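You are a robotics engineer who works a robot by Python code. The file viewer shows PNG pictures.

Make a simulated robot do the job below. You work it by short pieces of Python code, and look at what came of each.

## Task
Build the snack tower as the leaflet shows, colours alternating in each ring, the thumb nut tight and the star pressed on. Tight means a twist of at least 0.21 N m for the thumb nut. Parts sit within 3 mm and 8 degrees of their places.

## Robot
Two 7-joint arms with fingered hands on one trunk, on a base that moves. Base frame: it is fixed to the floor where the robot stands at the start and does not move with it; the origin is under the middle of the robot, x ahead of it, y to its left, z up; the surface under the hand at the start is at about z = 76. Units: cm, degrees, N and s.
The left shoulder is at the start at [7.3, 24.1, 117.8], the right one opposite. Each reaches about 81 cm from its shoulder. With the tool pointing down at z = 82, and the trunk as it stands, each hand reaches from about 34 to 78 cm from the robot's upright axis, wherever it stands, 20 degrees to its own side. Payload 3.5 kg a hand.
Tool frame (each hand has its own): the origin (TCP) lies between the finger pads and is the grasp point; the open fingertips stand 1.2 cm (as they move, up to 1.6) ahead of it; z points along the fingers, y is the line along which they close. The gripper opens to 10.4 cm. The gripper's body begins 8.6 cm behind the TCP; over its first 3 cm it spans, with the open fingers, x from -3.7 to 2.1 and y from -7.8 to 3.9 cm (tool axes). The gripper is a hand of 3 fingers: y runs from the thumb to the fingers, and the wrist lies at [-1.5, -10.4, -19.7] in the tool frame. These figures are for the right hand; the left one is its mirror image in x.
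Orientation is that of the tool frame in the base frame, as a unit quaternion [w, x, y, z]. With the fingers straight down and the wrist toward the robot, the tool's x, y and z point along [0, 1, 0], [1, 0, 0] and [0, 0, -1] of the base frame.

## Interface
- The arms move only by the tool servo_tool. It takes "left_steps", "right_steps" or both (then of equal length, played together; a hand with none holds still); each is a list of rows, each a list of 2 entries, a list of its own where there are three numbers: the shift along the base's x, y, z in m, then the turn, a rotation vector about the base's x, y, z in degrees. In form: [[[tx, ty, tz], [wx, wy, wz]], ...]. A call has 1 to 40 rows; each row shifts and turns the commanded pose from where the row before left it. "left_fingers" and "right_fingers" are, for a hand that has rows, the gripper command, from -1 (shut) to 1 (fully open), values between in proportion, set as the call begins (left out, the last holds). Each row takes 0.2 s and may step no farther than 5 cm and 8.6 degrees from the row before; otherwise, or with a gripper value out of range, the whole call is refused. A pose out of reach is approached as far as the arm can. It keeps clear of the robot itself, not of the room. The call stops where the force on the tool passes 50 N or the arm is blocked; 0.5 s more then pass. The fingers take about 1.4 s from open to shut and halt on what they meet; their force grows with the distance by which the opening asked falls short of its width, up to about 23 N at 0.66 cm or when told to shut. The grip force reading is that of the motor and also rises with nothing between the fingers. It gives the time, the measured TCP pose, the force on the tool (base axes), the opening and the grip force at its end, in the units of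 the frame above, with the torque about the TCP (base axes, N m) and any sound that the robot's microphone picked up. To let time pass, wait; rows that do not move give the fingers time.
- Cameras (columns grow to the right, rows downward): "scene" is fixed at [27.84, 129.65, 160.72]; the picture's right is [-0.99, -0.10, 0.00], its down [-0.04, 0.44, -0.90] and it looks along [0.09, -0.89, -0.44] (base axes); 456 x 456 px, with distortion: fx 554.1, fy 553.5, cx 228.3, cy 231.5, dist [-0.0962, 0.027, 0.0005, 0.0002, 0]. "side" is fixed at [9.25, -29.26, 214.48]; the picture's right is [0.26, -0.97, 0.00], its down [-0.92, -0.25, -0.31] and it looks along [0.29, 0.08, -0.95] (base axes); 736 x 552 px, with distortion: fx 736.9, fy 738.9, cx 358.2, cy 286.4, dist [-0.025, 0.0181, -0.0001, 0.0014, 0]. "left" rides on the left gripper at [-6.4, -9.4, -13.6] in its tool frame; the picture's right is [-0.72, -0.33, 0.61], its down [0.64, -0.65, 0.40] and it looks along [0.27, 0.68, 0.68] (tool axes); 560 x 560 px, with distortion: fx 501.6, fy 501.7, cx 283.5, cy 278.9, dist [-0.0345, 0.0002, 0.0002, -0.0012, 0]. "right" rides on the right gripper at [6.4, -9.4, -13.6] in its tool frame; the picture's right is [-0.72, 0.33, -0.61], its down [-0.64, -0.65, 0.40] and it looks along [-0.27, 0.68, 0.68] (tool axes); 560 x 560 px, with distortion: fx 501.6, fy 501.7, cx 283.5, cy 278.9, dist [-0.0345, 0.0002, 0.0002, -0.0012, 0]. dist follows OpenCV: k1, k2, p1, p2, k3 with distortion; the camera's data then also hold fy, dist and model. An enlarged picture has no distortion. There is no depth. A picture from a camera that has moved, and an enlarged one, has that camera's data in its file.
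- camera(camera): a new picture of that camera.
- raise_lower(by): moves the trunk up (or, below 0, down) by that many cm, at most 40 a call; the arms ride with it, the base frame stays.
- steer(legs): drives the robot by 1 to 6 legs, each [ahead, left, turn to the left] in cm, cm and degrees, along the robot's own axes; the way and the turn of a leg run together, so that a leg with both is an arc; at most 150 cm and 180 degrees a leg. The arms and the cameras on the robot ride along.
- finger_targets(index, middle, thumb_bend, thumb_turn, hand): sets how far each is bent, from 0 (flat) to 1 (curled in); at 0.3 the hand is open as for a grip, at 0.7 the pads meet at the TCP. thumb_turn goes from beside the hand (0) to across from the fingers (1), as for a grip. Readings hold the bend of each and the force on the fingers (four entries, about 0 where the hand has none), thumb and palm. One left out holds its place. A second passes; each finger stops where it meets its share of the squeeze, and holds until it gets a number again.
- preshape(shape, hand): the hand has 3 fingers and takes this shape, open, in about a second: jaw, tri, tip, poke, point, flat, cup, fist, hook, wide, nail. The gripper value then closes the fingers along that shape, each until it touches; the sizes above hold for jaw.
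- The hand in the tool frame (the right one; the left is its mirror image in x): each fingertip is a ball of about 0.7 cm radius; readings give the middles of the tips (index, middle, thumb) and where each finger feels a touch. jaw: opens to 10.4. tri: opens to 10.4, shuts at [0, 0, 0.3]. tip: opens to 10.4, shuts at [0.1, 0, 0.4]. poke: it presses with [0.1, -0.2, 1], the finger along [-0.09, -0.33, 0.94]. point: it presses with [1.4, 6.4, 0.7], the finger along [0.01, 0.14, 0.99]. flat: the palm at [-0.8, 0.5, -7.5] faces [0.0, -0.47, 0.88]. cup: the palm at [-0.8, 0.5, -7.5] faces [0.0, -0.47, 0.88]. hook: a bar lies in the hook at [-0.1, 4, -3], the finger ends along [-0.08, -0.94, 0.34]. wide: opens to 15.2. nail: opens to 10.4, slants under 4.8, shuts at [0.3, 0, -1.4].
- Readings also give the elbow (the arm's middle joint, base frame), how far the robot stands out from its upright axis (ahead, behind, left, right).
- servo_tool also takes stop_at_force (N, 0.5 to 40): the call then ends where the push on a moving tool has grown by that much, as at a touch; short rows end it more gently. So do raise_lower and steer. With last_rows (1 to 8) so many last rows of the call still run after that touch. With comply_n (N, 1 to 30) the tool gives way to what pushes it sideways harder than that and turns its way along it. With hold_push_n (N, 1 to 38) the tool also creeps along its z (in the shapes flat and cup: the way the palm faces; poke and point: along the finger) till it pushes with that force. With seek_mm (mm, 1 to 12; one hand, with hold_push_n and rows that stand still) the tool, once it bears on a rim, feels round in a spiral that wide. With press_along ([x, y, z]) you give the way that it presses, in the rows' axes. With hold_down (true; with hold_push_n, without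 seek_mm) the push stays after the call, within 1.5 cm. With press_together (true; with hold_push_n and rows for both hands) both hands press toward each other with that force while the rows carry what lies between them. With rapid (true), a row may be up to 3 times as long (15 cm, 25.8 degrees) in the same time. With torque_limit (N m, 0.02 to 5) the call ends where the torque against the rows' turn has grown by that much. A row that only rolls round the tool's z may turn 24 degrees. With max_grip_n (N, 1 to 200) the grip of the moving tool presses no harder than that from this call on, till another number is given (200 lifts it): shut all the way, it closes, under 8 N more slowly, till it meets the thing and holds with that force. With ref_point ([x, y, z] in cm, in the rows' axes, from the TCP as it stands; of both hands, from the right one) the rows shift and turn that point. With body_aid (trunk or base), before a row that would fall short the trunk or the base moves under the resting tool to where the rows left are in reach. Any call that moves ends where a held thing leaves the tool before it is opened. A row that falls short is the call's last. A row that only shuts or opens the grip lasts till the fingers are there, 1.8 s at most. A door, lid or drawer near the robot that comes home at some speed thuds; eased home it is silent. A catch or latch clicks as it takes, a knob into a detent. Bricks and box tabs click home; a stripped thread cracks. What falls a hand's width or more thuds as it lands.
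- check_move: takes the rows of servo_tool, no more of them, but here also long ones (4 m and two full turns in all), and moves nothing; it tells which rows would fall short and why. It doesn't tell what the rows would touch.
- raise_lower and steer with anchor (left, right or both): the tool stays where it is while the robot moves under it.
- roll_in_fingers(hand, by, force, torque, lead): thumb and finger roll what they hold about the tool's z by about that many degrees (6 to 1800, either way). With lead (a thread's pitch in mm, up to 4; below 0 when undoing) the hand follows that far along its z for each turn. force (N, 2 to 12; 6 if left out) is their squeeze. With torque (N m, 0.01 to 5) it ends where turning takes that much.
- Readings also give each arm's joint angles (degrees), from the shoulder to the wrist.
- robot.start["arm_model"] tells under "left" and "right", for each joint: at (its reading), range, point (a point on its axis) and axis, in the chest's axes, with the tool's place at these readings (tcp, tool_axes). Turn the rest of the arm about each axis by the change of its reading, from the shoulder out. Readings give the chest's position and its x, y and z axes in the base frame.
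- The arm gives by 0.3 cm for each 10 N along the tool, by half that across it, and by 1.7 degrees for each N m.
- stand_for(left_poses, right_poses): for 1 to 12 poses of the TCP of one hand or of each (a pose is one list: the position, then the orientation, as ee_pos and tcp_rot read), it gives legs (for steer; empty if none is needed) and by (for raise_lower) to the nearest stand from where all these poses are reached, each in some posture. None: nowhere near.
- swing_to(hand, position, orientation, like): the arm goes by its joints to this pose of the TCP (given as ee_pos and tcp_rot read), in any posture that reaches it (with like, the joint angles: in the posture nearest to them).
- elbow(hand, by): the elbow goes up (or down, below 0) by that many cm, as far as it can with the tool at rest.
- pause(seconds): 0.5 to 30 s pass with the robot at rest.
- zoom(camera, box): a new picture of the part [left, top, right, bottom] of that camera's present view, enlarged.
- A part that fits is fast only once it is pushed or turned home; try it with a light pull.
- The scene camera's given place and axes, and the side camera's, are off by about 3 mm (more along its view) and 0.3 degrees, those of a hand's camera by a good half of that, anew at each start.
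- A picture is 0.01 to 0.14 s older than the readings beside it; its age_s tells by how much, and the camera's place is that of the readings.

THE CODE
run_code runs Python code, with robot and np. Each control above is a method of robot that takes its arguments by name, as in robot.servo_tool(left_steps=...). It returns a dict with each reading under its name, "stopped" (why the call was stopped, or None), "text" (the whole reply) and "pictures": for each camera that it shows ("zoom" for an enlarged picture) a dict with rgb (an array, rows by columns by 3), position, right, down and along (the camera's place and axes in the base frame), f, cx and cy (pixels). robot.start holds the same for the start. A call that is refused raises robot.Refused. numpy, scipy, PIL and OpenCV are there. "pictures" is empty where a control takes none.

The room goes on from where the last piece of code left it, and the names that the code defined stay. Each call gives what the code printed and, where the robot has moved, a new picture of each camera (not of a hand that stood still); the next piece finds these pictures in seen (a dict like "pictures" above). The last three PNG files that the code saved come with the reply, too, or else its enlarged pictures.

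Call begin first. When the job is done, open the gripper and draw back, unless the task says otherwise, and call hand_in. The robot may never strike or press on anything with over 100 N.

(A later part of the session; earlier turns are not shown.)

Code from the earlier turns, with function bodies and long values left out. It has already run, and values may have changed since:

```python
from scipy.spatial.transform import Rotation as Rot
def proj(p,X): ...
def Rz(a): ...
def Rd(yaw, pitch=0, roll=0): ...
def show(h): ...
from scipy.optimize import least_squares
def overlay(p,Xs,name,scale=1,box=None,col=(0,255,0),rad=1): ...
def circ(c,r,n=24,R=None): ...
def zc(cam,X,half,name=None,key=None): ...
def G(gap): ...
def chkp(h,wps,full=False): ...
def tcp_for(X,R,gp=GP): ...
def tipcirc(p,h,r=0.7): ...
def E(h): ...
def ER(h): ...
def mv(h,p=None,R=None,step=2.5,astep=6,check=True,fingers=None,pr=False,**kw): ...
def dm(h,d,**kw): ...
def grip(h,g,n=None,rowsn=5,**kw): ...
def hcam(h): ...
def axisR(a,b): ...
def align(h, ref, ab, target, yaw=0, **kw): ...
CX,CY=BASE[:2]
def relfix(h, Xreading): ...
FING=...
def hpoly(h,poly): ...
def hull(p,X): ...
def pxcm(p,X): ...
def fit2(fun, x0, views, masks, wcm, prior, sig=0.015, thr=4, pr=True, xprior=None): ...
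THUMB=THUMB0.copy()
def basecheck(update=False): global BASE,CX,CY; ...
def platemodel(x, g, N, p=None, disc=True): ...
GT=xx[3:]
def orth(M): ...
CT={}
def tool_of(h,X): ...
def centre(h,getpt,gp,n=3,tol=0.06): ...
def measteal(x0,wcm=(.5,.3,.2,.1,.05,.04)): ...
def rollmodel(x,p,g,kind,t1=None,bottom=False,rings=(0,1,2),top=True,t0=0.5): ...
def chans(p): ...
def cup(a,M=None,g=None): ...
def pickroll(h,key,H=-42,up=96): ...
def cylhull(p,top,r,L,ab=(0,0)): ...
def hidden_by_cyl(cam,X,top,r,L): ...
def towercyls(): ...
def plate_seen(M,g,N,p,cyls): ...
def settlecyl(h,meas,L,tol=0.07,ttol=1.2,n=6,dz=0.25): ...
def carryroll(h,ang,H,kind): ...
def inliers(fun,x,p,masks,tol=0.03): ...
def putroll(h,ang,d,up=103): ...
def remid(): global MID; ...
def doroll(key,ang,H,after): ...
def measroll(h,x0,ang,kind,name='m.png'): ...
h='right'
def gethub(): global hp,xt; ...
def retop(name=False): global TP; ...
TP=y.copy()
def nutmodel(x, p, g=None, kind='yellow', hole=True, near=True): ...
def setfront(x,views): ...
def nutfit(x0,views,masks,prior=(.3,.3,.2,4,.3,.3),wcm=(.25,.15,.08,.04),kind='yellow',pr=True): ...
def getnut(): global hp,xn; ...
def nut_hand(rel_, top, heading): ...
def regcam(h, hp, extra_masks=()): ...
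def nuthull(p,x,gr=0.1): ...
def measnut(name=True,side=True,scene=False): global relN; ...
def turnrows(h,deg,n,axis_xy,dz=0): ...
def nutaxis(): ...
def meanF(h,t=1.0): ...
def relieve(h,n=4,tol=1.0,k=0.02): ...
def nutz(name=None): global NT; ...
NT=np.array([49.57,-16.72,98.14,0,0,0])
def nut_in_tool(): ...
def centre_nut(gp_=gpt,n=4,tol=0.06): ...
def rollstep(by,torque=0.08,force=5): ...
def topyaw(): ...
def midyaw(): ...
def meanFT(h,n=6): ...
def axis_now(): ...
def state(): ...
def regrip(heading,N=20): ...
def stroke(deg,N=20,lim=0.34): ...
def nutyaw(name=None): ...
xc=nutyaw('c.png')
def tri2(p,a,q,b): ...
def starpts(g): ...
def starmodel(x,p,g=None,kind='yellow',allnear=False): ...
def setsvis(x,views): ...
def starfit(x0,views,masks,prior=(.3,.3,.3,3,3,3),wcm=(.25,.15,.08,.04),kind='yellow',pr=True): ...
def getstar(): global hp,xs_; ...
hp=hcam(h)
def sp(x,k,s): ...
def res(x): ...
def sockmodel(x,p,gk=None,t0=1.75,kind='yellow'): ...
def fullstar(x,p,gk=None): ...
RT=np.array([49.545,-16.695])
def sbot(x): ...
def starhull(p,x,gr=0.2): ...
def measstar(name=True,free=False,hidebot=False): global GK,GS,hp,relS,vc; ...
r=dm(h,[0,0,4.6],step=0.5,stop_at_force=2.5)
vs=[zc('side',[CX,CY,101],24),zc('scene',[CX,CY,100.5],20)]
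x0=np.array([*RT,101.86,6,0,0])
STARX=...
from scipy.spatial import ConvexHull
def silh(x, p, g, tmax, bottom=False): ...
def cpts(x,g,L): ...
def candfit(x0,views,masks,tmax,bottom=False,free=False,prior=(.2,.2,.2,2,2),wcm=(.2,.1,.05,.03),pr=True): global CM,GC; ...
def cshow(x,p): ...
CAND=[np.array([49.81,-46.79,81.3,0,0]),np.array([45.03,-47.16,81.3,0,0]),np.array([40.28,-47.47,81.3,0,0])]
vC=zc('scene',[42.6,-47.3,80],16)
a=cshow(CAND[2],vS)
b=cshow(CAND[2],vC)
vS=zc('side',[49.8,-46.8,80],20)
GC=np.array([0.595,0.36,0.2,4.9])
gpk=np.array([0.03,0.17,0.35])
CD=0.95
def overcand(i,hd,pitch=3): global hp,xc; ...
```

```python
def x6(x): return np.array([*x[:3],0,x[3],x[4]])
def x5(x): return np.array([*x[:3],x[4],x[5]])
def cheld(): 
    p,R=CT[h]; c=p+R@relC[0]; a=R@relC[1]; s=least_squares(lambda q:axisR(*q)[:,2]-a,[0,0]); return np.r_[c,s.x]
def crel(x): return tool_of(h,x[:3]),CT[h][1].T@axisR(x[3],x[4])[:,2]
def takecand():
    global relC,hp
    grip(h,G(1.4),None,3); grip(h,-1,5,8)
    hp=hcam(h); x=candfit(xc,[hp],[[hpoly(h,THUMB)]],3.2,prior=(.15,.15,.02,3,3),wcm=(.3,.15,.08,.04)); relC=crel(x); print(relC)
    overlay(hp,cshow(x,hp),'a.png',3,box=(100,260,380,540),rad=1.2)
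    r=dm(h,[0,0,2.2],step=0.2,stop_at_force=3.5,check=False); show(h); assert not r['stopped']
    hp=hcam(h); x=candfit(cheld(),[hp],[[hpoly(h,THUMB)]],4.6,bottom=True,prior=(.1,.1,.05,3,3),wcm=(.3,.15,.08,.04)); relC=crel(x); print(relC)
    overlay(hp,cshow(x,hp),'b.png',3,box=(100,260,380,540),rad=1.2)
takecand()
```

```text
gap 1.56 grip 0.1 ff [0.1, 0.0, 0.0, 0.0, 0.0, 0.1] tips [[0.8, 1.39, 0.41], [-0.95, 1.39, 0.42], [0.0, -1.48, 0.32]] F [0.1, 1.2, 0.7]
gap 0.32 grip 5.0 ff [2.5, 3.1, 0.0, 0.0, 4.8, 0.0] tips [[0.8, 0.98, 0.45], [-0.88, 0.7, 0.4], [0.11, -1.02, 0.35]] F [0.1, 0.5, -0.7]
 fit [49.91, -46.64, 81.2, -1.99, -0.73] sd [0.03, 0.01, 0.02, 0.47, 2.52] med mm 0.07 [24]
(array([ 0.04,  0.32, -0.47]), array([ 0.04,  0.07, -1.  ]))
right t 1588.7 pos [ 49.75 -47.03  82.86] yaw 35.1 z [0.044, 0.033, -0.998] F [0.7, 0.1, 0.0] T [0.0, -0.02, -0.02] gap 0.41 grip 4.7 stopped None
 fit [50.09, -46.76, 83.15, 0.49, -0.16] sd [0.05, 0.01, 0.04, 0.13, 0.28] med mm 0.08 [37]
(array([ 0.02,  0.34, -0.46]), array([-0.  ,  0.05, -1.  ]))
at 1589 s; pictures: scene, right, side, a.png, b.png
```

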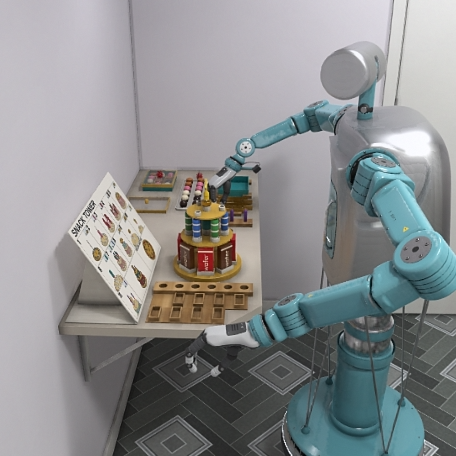

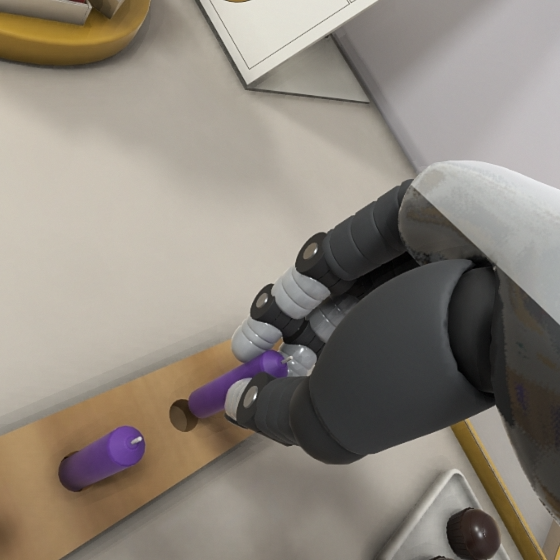

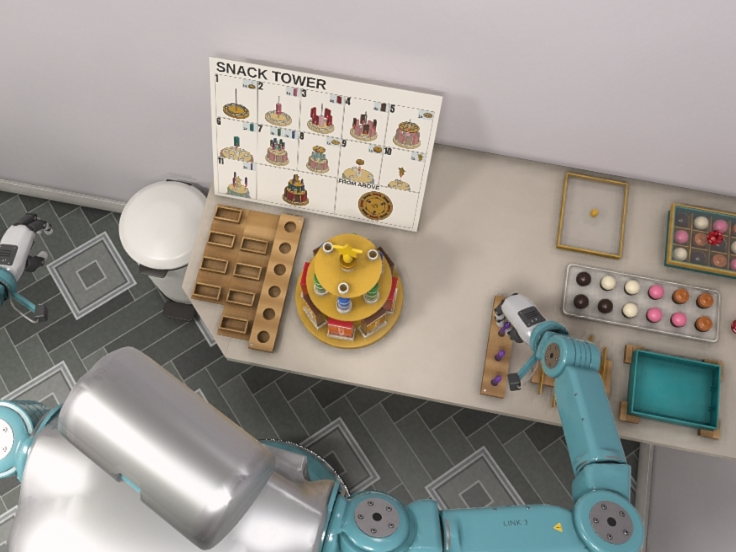

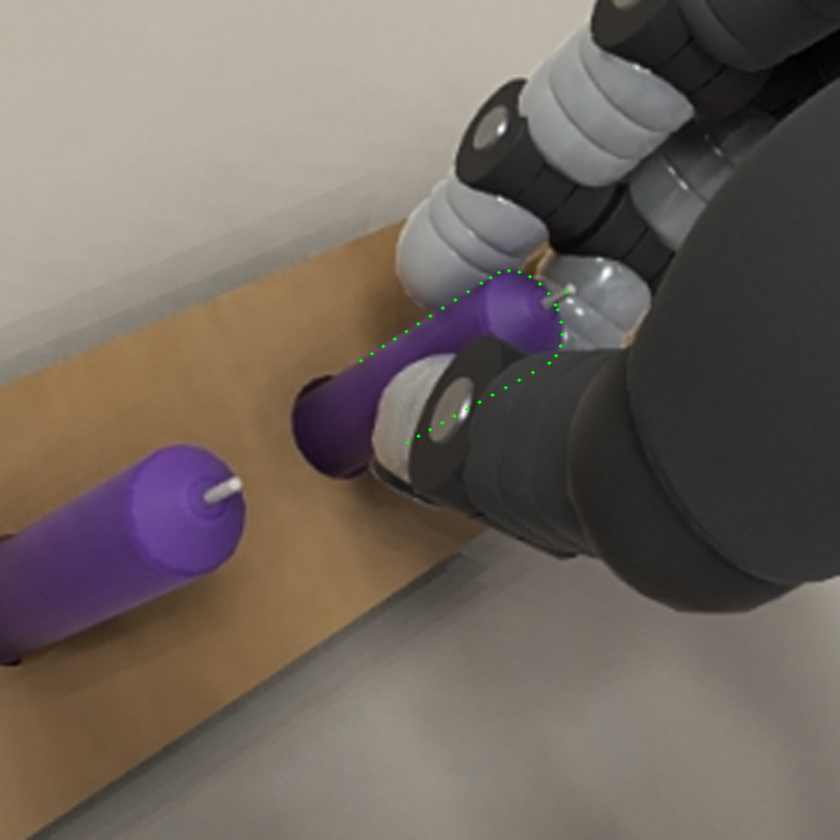

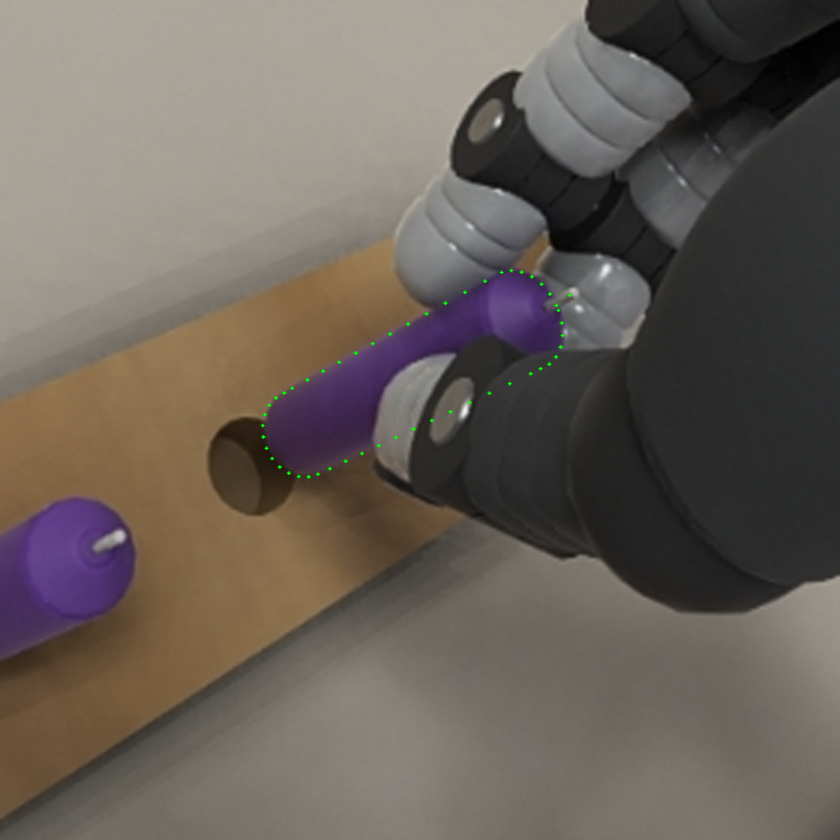

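```python
def cbot(x): return x[:3]-GC[3]*axisR(x[3],x[4])[:,2]
def cand_hand(bot,hd):
    R=Rd(hd); a=R@relC[1]; R=Rot.align_vectors([[0,0,1]],[a])[0].as_matrix()@R
    return np.array(bot)+[0,0,GC[3]]-R@relC[0],R
def candhull(p,x,gr=0.12): 
    R=axisR(x[3],x[4]); return hull(p,np.concatenate([circ(x[:3]+.3*R[:,2],GC[0]+gr,16,R),circ(cbot(x),GC[0]+gr,16,R)]))
DONE=[]
def meascand(ang,cams=('scene',),name=True,free=False,tmax=4.6,bottom=True):
    global relC,hp
    hp0=hcam(h); x0=cheld(); ex=[candhull(hp0,x0),nuthull(hp0,NT,.2),starhull(hp0,STARX,0.1)]+[candhull(hp0,q) for q in DONE]
    hp=regcam(h,hp0,ex); x0=cheld(); vs=[hp]; ms=[[hpoly(h,THUMB)]]
    for cam in cams: vs.append(zc(cam,x0[:3]-[0,0,3],18 if cam=='scene' else 20)); ms.append([])
    x=candfit(x0,vs,ms,tmax,bottom=bottom,free=free,prior=(.1,.1,.1,2,2),wcm=(.2,.1,.05,.03))
    r2=crel(x); print(' slip',(r2[0]-relC[0]).round(2),np.degrees(r2[1]-relC[1]).round(1)); relC=r2
    b=cbot(x); c=cup(ang,TP,GT); print(' foot - cup',(b-c).round(2),'tilt',x[3:5].round(1))
    if name:
        rim=circ(c,GT[4],20)
        overlay(hp,np.r_[cshow(x,hp),rim],'a.png',3,box=(100,260,380,540),rad=1.2)
        for v,n in zip(vs[1:],('b.png','c.png')): overlay(v,np.r_[cshow(x,v),rim],n,1.5 if v['rgb'].shape[1]<500 else 1,rad=1)
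    return x,b,c
mv(h,[E(h)[0],E(h)[1],90],step=1.5)
p,R=cand_hand([55,-30,97.5],35); mv(h,[52,-42,p[2]],R,step=1.5); mv(h,p,R,step=1.5)
hp=hcam(h); x0=cheld(); v=zc('scene',x0[:3]-[0,0,2.5],18)
x=candfit(x0,[hp,v],[[hpoly(h,THUMB)],[]],4.6,bottom=True,free=(.01,.02,.02,.3),prior=(.2,.2,.2,2,2),wcm=(.3,.15,.08,.04)); relC=crel(x)
overlay(v,cshow(x,v),'c.png',1.5,rad=1)
basecheck(); c=cup(304.8,TP,GT); p,R=cand_hand(c+[0,0,1.6],35); mv(h,p,R,step=1.0); p,R=cand_hand(c+[0,0,0.9],35); mv(h,p,R,step=0.4)
x,b,c=meascand(304.8)
```

```text
fit [54.86, -30.03, 102.25, -2.16, -0.32, 0.56, 0.34, 0.18, 4.96] sd [0.01, 0.01, 0.01, 0.12, 0.12, 0.0, 0.01, 0.02, 0.01] med mm 0.04 [33, 41]
 base check: shift [-0.013, -0.012, -0.07] n 34 of 34 med px 0.13
  reg [0.09, 0.03, 0.02, -0.07, 0.04, 0.1]
 fit [52.11, -20.41, 101.67, 0.32, 1.45] sd [0.01, 0.01, 0.0, 0.11, 0.11] med mm 0.07 [39, 40]
 slip [-0.07  0.06  0.01] [-0.7  0.9  0. ]
 foot - cup [-0.19 -0.02  0.85] tilt [0.3 1.4]
at 1600 s; pictures: scene, right, side, c.png, a.png, b.png
```

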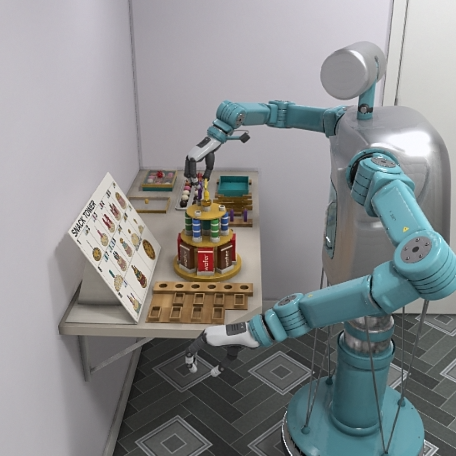

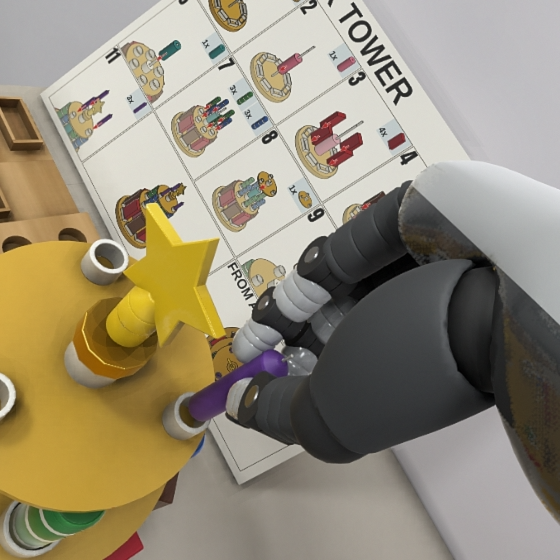

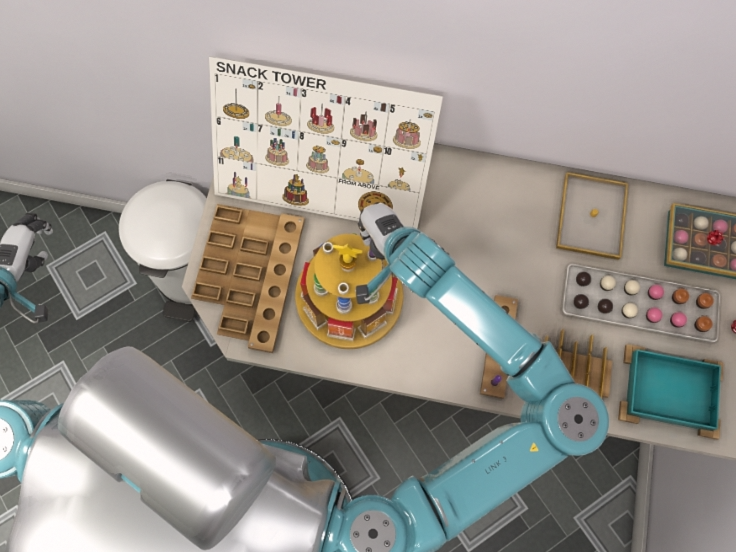

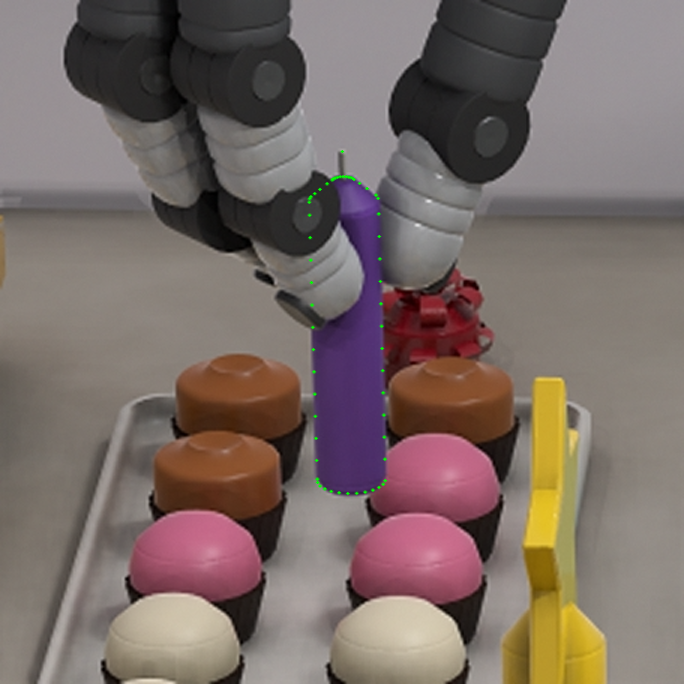

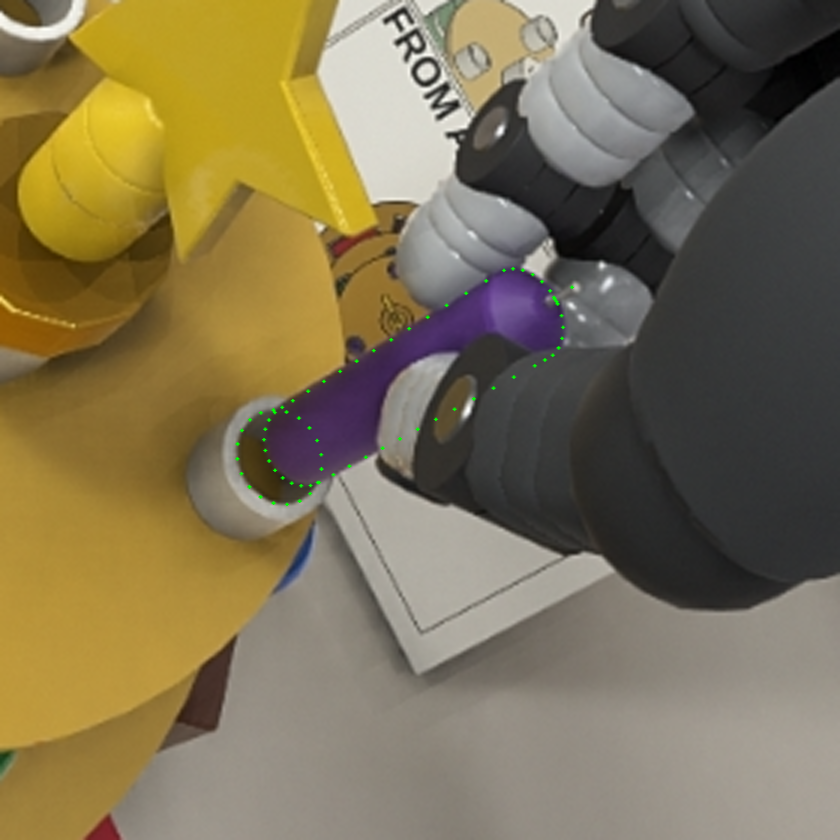

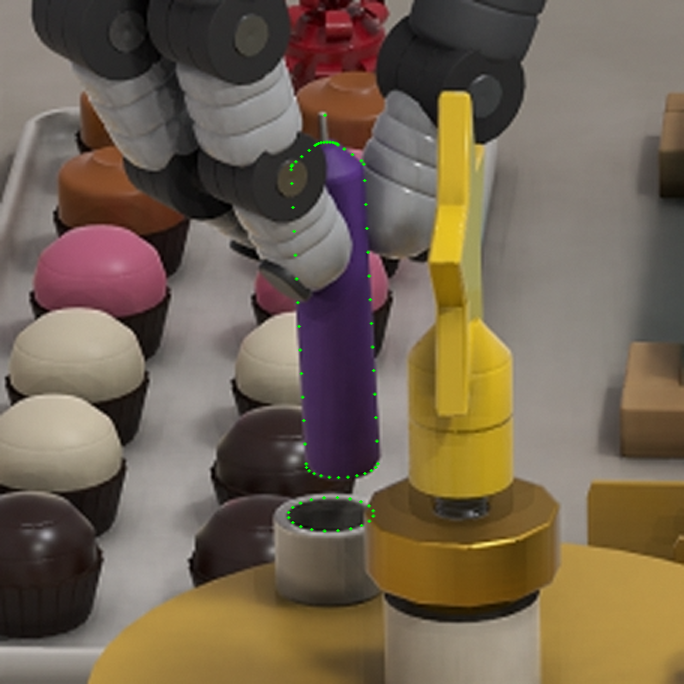

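```python
GC[0]=0.58
def settlecand(ang,cams,x,b,c):
    align(h,b,x[3:5]*0.8,c+[0,0,0.3],step=0.2,check=False)
    for i in range(6):
        x,b,c=meascand(ang,cams,name=False); e=(c-b)[:2]
        if np.linalg.norm(e)<0.055: break
        dm(h,[*e*0.6,np.clip(0.25-(b-c)[2],-.1,.1)*0.5],check=False)
    print('rest',e)
    if np.linalg.norm(e)>0.1: raise RuntimeError('not aligned')
    r=dm(h,[*e*0.3,-((b-c)[2]+0.55)],step=0.06,stop_at_force=2,check=False)
    return meascand(ang,cams,tmax=3.6,bottom=False)
x,b,c=settlecand(304.8,('scene',),x,b,c)
```

```text
reg [0.05, -0.12, 0.06, 0.03, -0.02, 0.08]
 fit [52.33, -20.33, 101.04, -0.09, 0.07] sd [0.01, 0.01, 0.0, 0.12, 0.13] med mm 0.08 [38, 40]
 slip [-0.03 -0.    0.02] [0.2 0.  0. ]
 foot - cup [0.15 0.01 0.22] tilt [-0.1  0.1]
  reg [0.04, 0.14, 0.05, 0.05, 0.05, 0.19]
 fit [52.23, -20.35, 101.03, -0.06, 0.19] sd [0.01, 0.01, 0.0, 0.12, 0.13] med mm 0.08 [38, 39]
 slip [ 0.   -0.   -0.01] [-0.1  0.2  0. ]
 foot - cup [ 0.04 -0.    0.21] tilt [-0.1  0.2]
rest [-0.04  0.  ]
  reg [0.14, 0.17, 0.06, 0.12, -0.04, 0.1]
 fit [52.12, -20.5, 100.14, 0.77, -1.41] sd [0.01, 0.01, 0.01, 0.25, 0.23] med mm 0.08 [22, 28]
 slip [ 0.   -0.08  0.01] [ 0.3 -1.8 -0.1]
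 foot - cup [ 0.07 -0.08 -0.67] tilt [ 0.8 -1.4]
at 1606 s; pictures: scene, right, side, a.png, b.png
```

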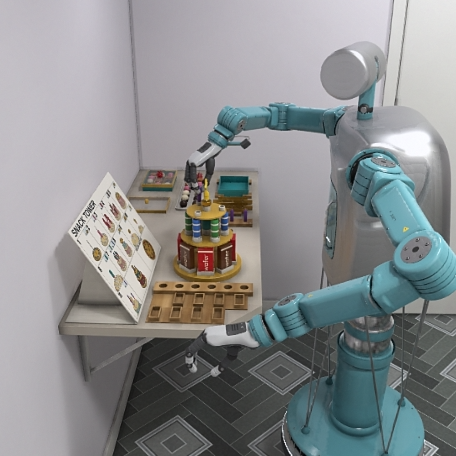

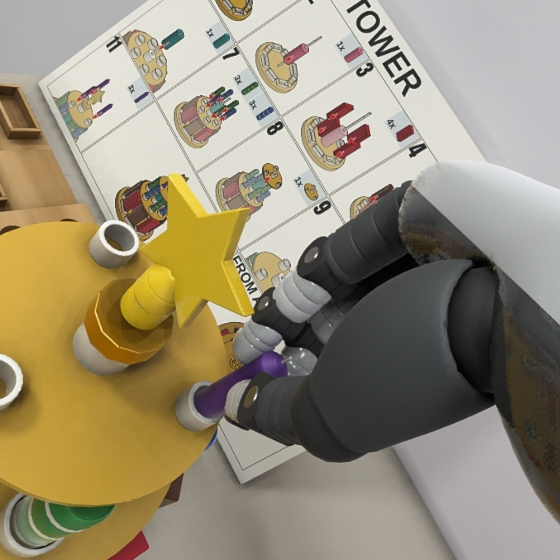

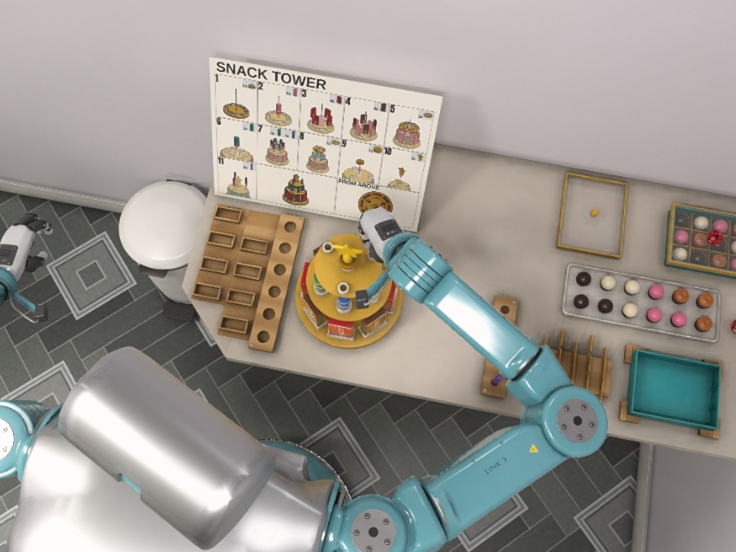

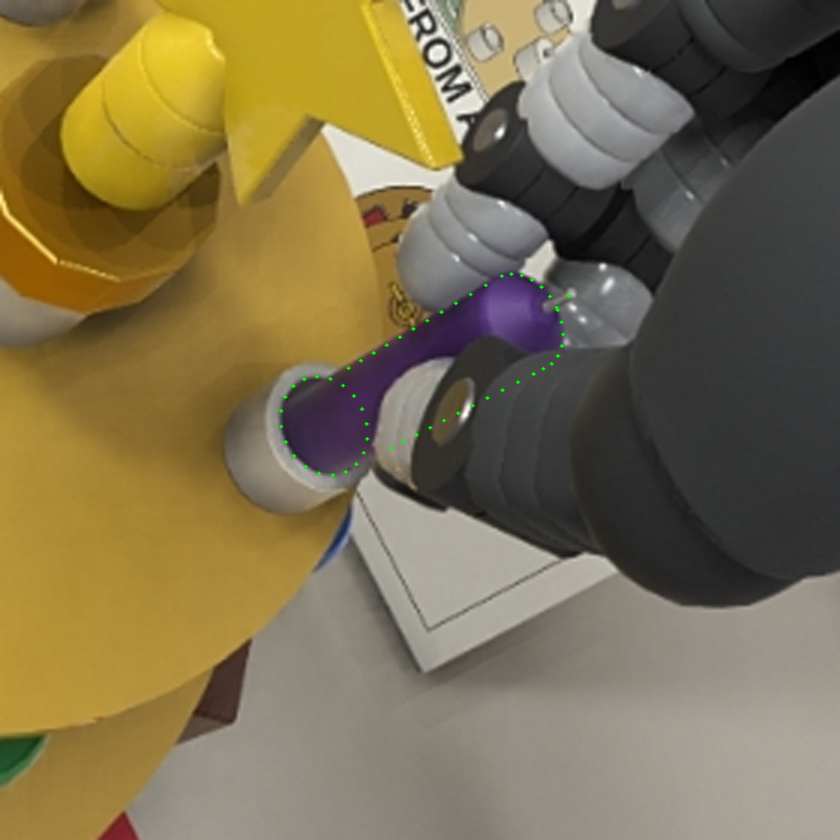

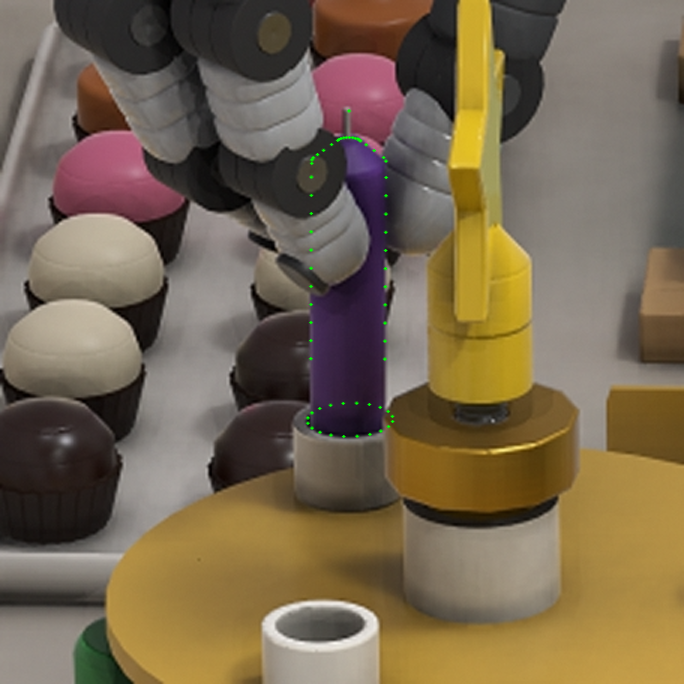

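```python
def putcand(ang,x,b,c,cams):
    need=(b-c)[2]+1.19; e=(c[:2]-x[:2])*0.5
    z0=E(h)[2]; r=dm(h,[*e,-(need+0.2)],step=0.07,stop_at_force=2,check=False); print('went',z0-E(h)[2],'of',need)
    x,b,c=meascand(ang,cams,tmax=3.2,bottom=False,name=False)
    if (b-c)[2]>-1.05: raise RuntimeError('not seated')
    grip(h,G(2.4),None,5)
    r=dm(h,[0,0,3.2],step=0.5,stop_at_force=2.5); assert not r['stopped']
    r=mv(h,[E(h)[0],E(h)[1],106.5],step=0.8,stop_at_force=3); assert not r['stopped']
    DONE.append(np.array([c[0],c[1],94.66+GC[3],0,0]))
putcand(304.8,x,b,c,('scene',))
mv(h,[47,-40,106],Rd(35,3))
vs=[zc('side',DONE[-1][:3]-[0,0,1.5],20),zc('scene',DONE[-1][:3]-[0,0,2],18)]
DONE[-1]=candfit(DONE[-1],vs,[[],[]],3.2); print(cbot(DONE[-1])-cup(304.8,TP,GT))
overlay(vs[0],cshow(DONE[-1],vs[0]),'a.png',1,rad=1); overlay(vs[1],cshow(DONE[-1],vs[1]),'b.png',1.5,rad=1); retop()
```

```text
went 0.7206074162560867 of 0.5167774844947695
  reg [0.14, 0.08, 0.06, 0.02, 0.05, 0.16]
 fit [52.1, -20.29, 99.65, -0.17, -1.79] sd [0.01, 0.01, 0.01, 0.26, 0.22] med mm 0.06 [24, 26]
 slip [ 0.02  0.01 -0.02] [0.9 0.3 0. ]
 foot - cup [ 0.09  0.05 -1.16] tilt [-0.2 -1.8]
gap 2.13 grip 0.2 ff [0.0, 0.1, 0.1, 0.1, 0.0, 0.0] tips [[0.83, 1.89, 0.44], [-0.78, 1.89, 0.34], [-0.02, -2.04, 0.22]] F [0.1, 0.5, 0.4]
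 fit [52.18, -20.29, 99.65, 0.14, -0.97] sd [0.01, 0.0, 0.01, 0.18, 0.21] med mm 0.07 [35, 36]
[ 0.1   0.08 -1.17]
 fit [49.56, -16.68, 94.36, -174.56, -0.05, -0.06] sd [0.0, 0.0, 0.0, 0.03, 0.04, 0.04] med mm 0.08 [140, 130]
at 1620 s; pictures: scene, right, side, a.png, b.png
```

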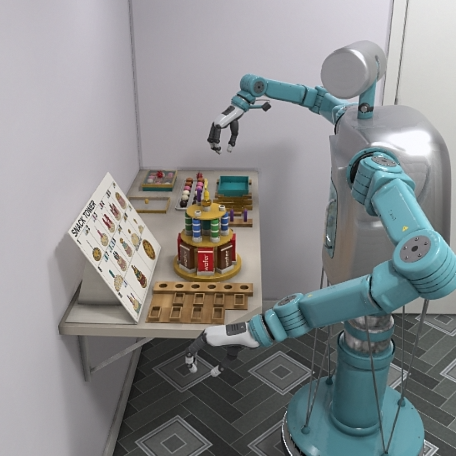

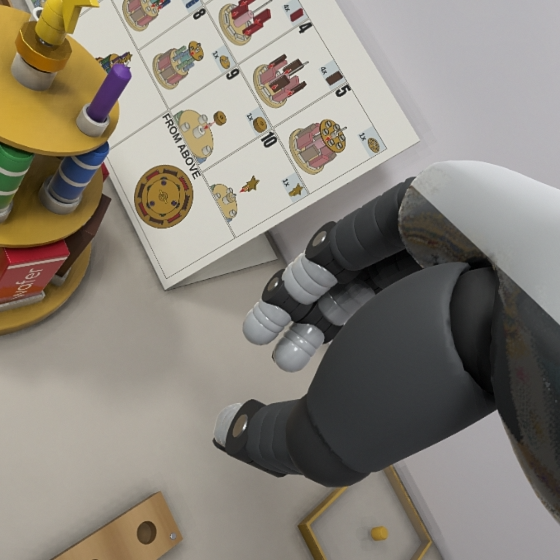

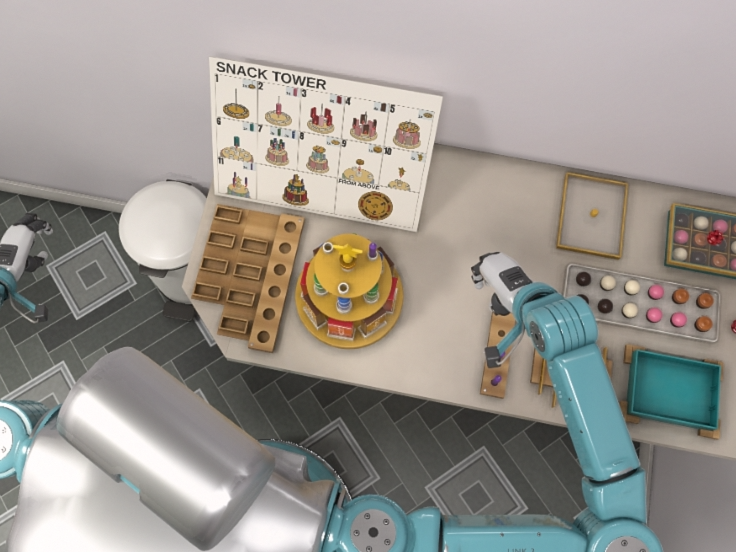

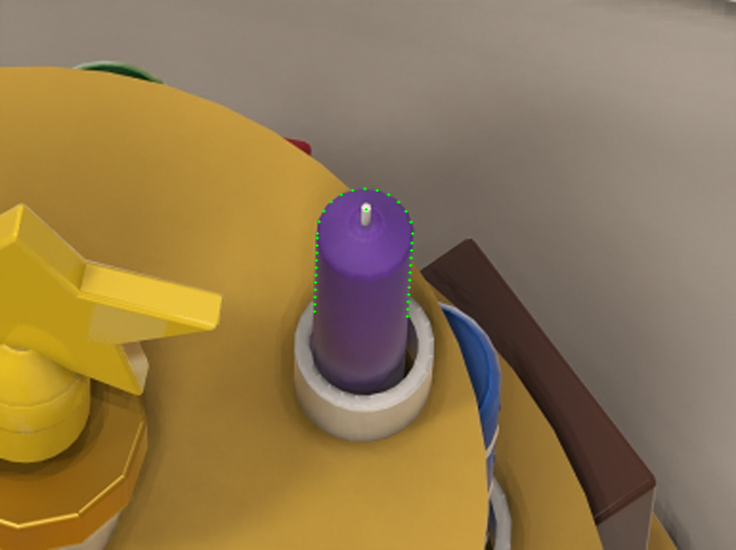

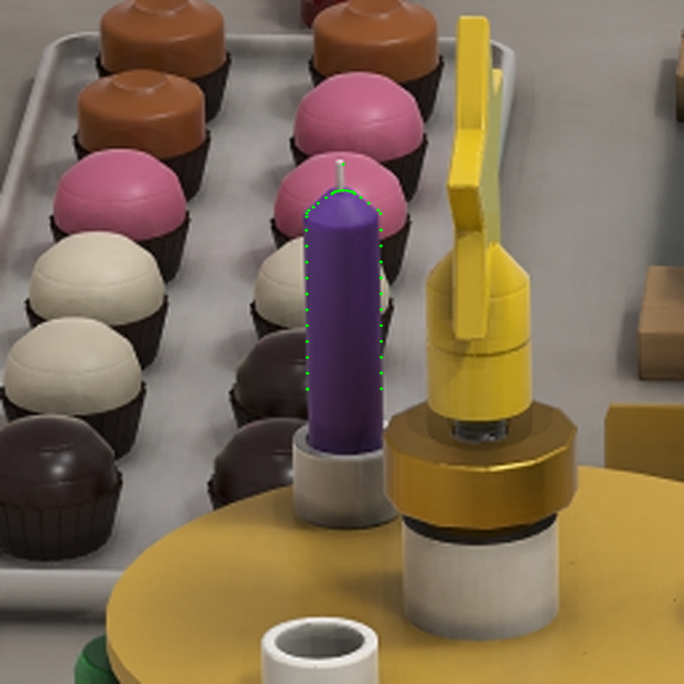

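```python
gpk=np.array([0.03,0.24,0.35])
overcand(1,35); takecand()
mv(h,[E(h)[0],E(h)[1],90],step=1.5)
c=cup(64.8,TP,GT)
p1,R1=cand_hand([50,-36,106.3],20); p2,R2=cand_hand([c[0],c[1]+1,106.3],-25); p3,R3=cand_hand(c+[0,0,1.6],-25)
print(chkp(h,[(p1,R1),(p2,R2),(p3,R3),(p3-[0,0,3],R3)]))
```

```text
fit [45.1, -47.22, 81.2, 0.09, 0.11] sd [0.01, 0.01, 0.01, 0.21, 0.4] med mm 0.02 [23]
 corr [ 0.17 -0.03  0.04]
 fit [45.26, -47.05, 81.2, 0.01, 0.1] sd [0.01, 0.01, 0.01, 0.2, 0.4] med mm 0.02 [26]
 centre err (tool) [0.09 0.06 0.08]
 fit [45.08, -47.1, 81.2, -0.03, 0.09] sd [0.01, 0.01, 0.01, 0.2, 0.4] med mm 0.03 [25]
 centre err (tool) [-0.   -0.07  0.01]
gap 1.46 grip 0.2 ff [0.1, 0.0, 0.1, 0.0, 0.0, 0.0] tips [[0.88, 1.39, 0.44], [-0.93, 1.42, 0.43], [-0.02, -1.48, 0.32]] F [1.2, 0.4, -0.5]
gap 0.48 grip 3.6 ff [2.2, 0.8, 0.0, 0.0, 3.1, 0.0] tips [[0.94, 0.75, 0.37], [-0.9, 0.74, 0.39], [0.01, -1.12, 0.3]] F [-0.2, -1.3, 0.6]
 fit [45.09, -47.11, 81.19, -1.12, -0.51] sd [0.03, 0.01, 0.02, 0.43, 2.48] med mm 0.05 [25]
(array([ 0.01,  0.21, -0.62]), array([ 0.02,  0.06, -1.  ]))
right t 1637.0 pos [ 44.92 -47.39  82.86] yaw 35.1 z [0.047, 0.03, -0.998] F [-0.2, -0.2, -0.3] T [0.01, 0.03, -0.02] gap 0.47 grip 3.5 stopped None
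 fit [44.97, -47.16, 83.19, -0.69, -0.45] sd [0.05, 0.01, 0.04, 0.11, 0.27] med mm 0.05 [39]
(array([-0.  ,  0.21, -0.61]), array([ 0.01,  0.06, -1.  ]))
(True, 'every row is in reach')
at 1639 s; pictures: scene, right, side, a.png, b.png
```

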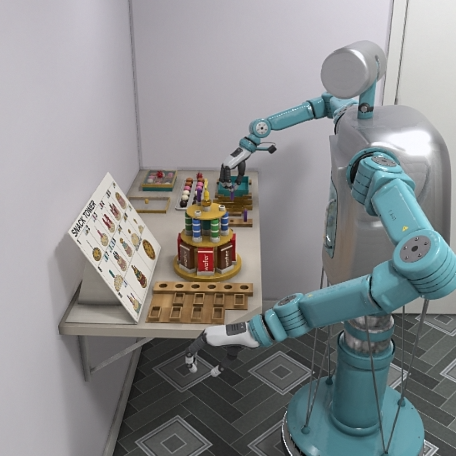

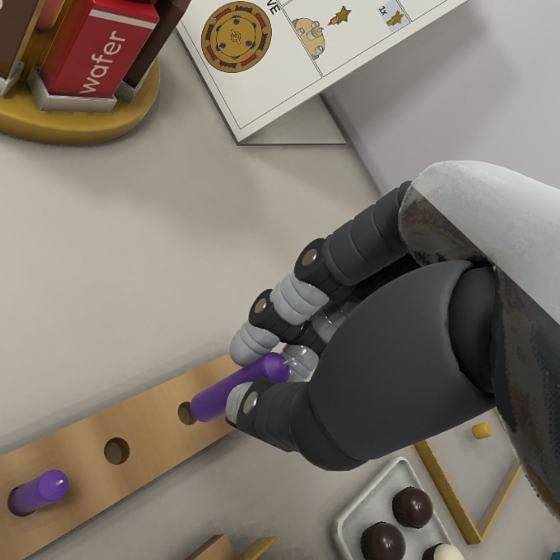

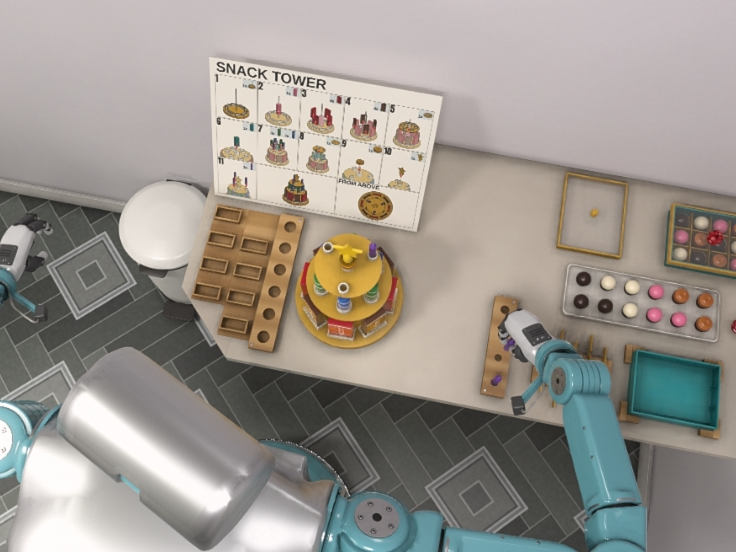

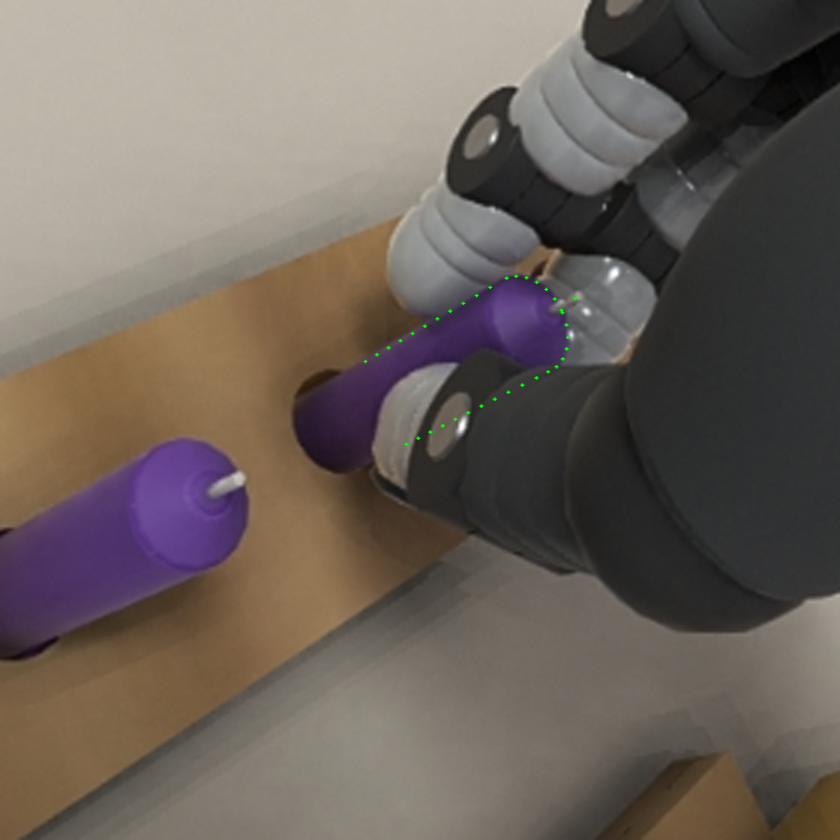

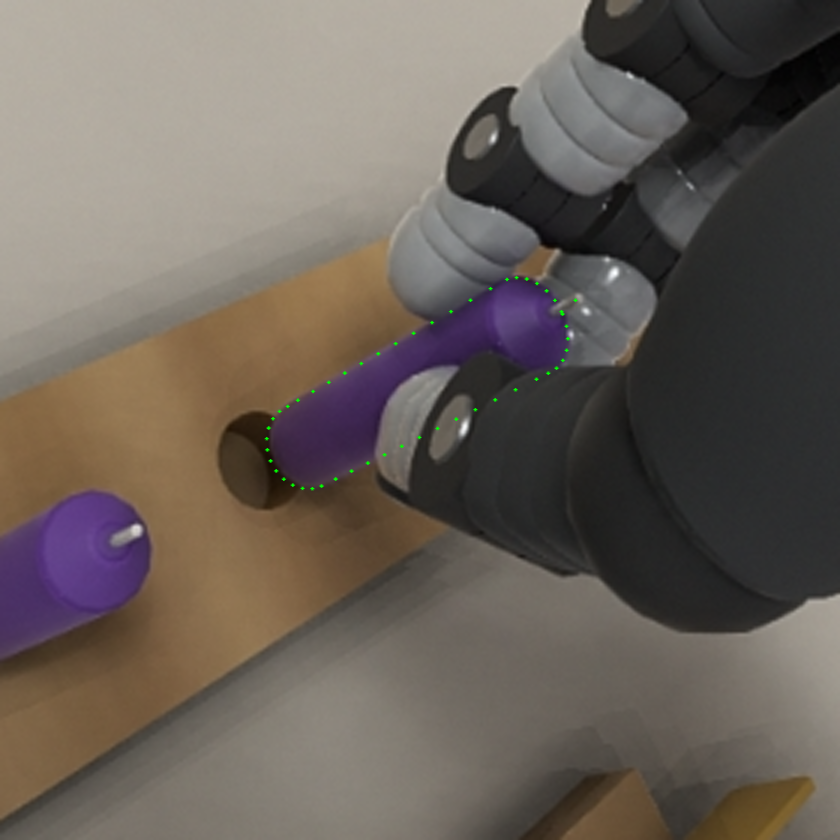

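```python
mv(h,p1,R1,step=1.5); mv(h,p2,R2,step=1.2,astep=4); basecheck()
p,R=cand_hand(c+[0,0.5,5],-25); mv(h,p,R,step=1)
r=mv(h,p3,R3,step=0.5,stop_at_force=2.5); assert not r['stopped']
p,R=cand_hand(c+[0,0,0.9],-25); mv(h,p,R,step=0.4)
x,b,c=meascand(64.8)
```

```text
base check: shift [-0.014, -0.013, -0.078] n 34 of 34 med px 0.14
  reg [-0.17, 0.15, 0.31, -1.66, 0.53, -0.07]
 fit [51.34, -12.48, 101.61, -2.51, -1.16] sd [0.01, 0.01, 0.01, 0.15, 0.12] med mm 0.08 [37, 39]
 slip [ 0.15 -0.24 -0.29] [ 1.2 -1.9 -0. ]
 foot - cup [ 0.01 -0.11  0.81] tilt [-2.5 -1.2]
at 1654 s; pictures: scene, right, side, a.png, b.png
```

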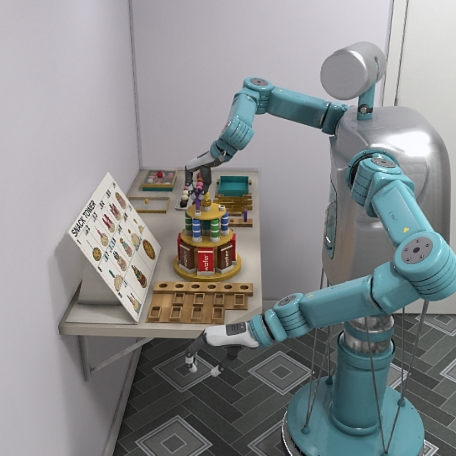

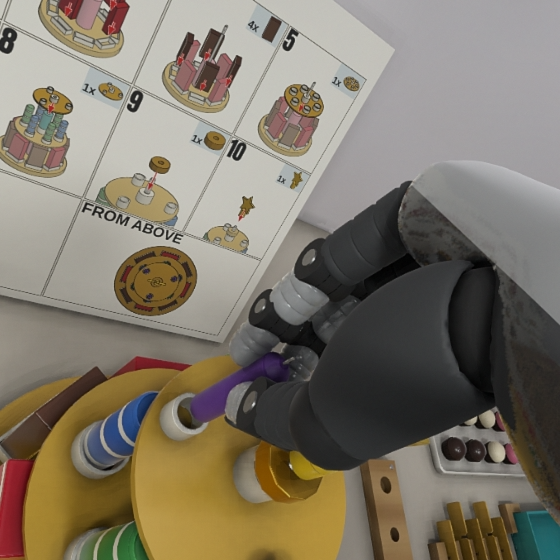

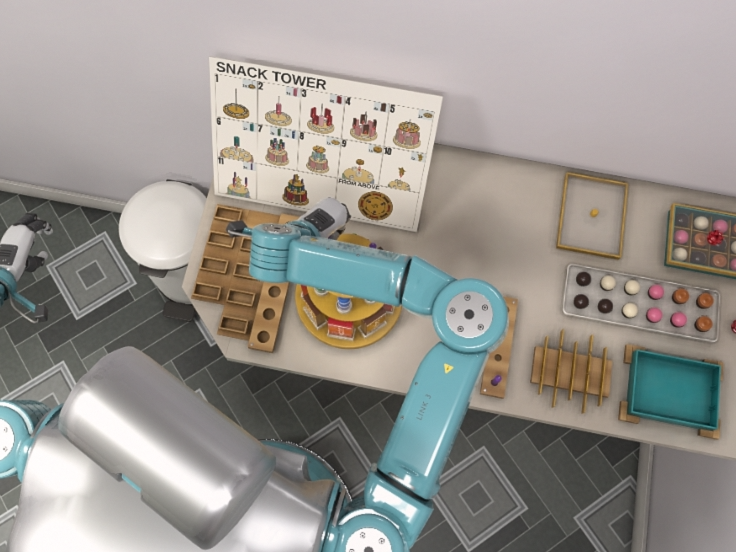

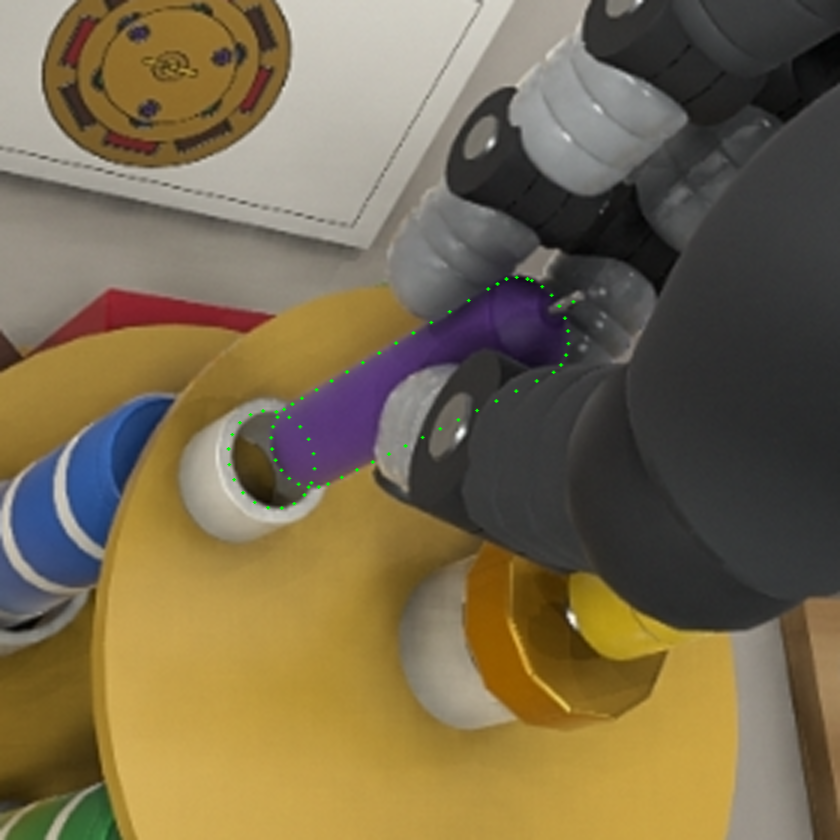

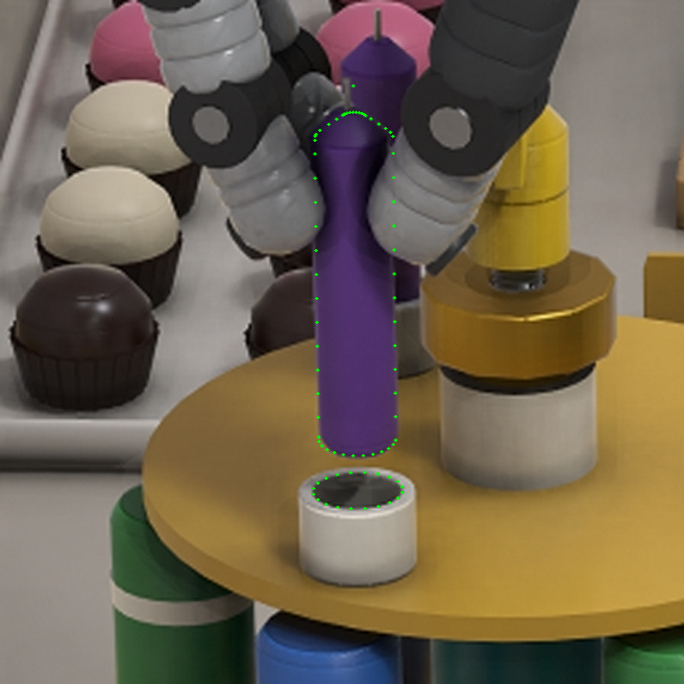

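```python
def regcam(h,hp,extra_masks=()):
    cam=np.array(hp['position']); X,T,D,K=platemodel(TP,GT,3); n=len(X); keep=np.ones(n,bool); keep[:32]=False
    dv=cam[:2]-TP[:2]; near=((X[-48:,:2]-TP[:2])/GT[6]*(cam[:2]-X[-48:,:2])).sum(1)>-1
    def fn(x,p,s):
        X,T,D,K=platemodel(x,GT,3); X=X.copy(); X[n-48+np.where(near)[0],2]-=0.28
        return X[keep],T[keep],D[keep],K[keep]
    xp=fit2(fn,TP,[hp],[[hpoly(h,THUMB),hpoly(h,FING),*extra_masks]],(.3,.2,.1,.05,.04),(.12,.12,.1,.15,.12,.12),pr=False)
    Rm=axisR(*xp[4:6])@Rz(xp[3]); Rt=axisR(*TP[4:6])@Rz(TP[3]); Q=Rt@Rm.T
    q=dict(hp); q['position']=TP[:3]+Q@(np.array(hp['position'])-xp[:3])
    for k in('right','down','along'): q[k]=Q@np.array(hp[k])
    p,R=CT[h]; CT[h]=(TP[:3]+Q@(p-xp[:3]),Q@R)
    print('  reg',(xp-TP).round(2).tolist()); regcam.last=fn(TP,q,0)[0]
    return q
relC=(np.array([0,0.21,-0.61]),np.array([0.01,0.06,-0.998]))
x,b,c=meascand(64.8); overlay(hp,regcam.last,'c.png',1.5,rad=.8);
```

```text
reg [0.02, -0.05, 0.09, -0.15, 0.02, -0.0]
 fit [51.42, -12.61, 101.59, -1.28, -0.47] sd [0.01, 0.01, 0.01, 0.14, 0.11] med mm 0.09 [38, 43]
 slip [ 0.02 -0.02  0.  ] [ 1.  -1.2 -0. ]
 foot - cup [ 0.03 -0.13  0.78] tilt [-1.3 -0.5]
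at 1654 s; pictures: a.png, b.png, c.png
```

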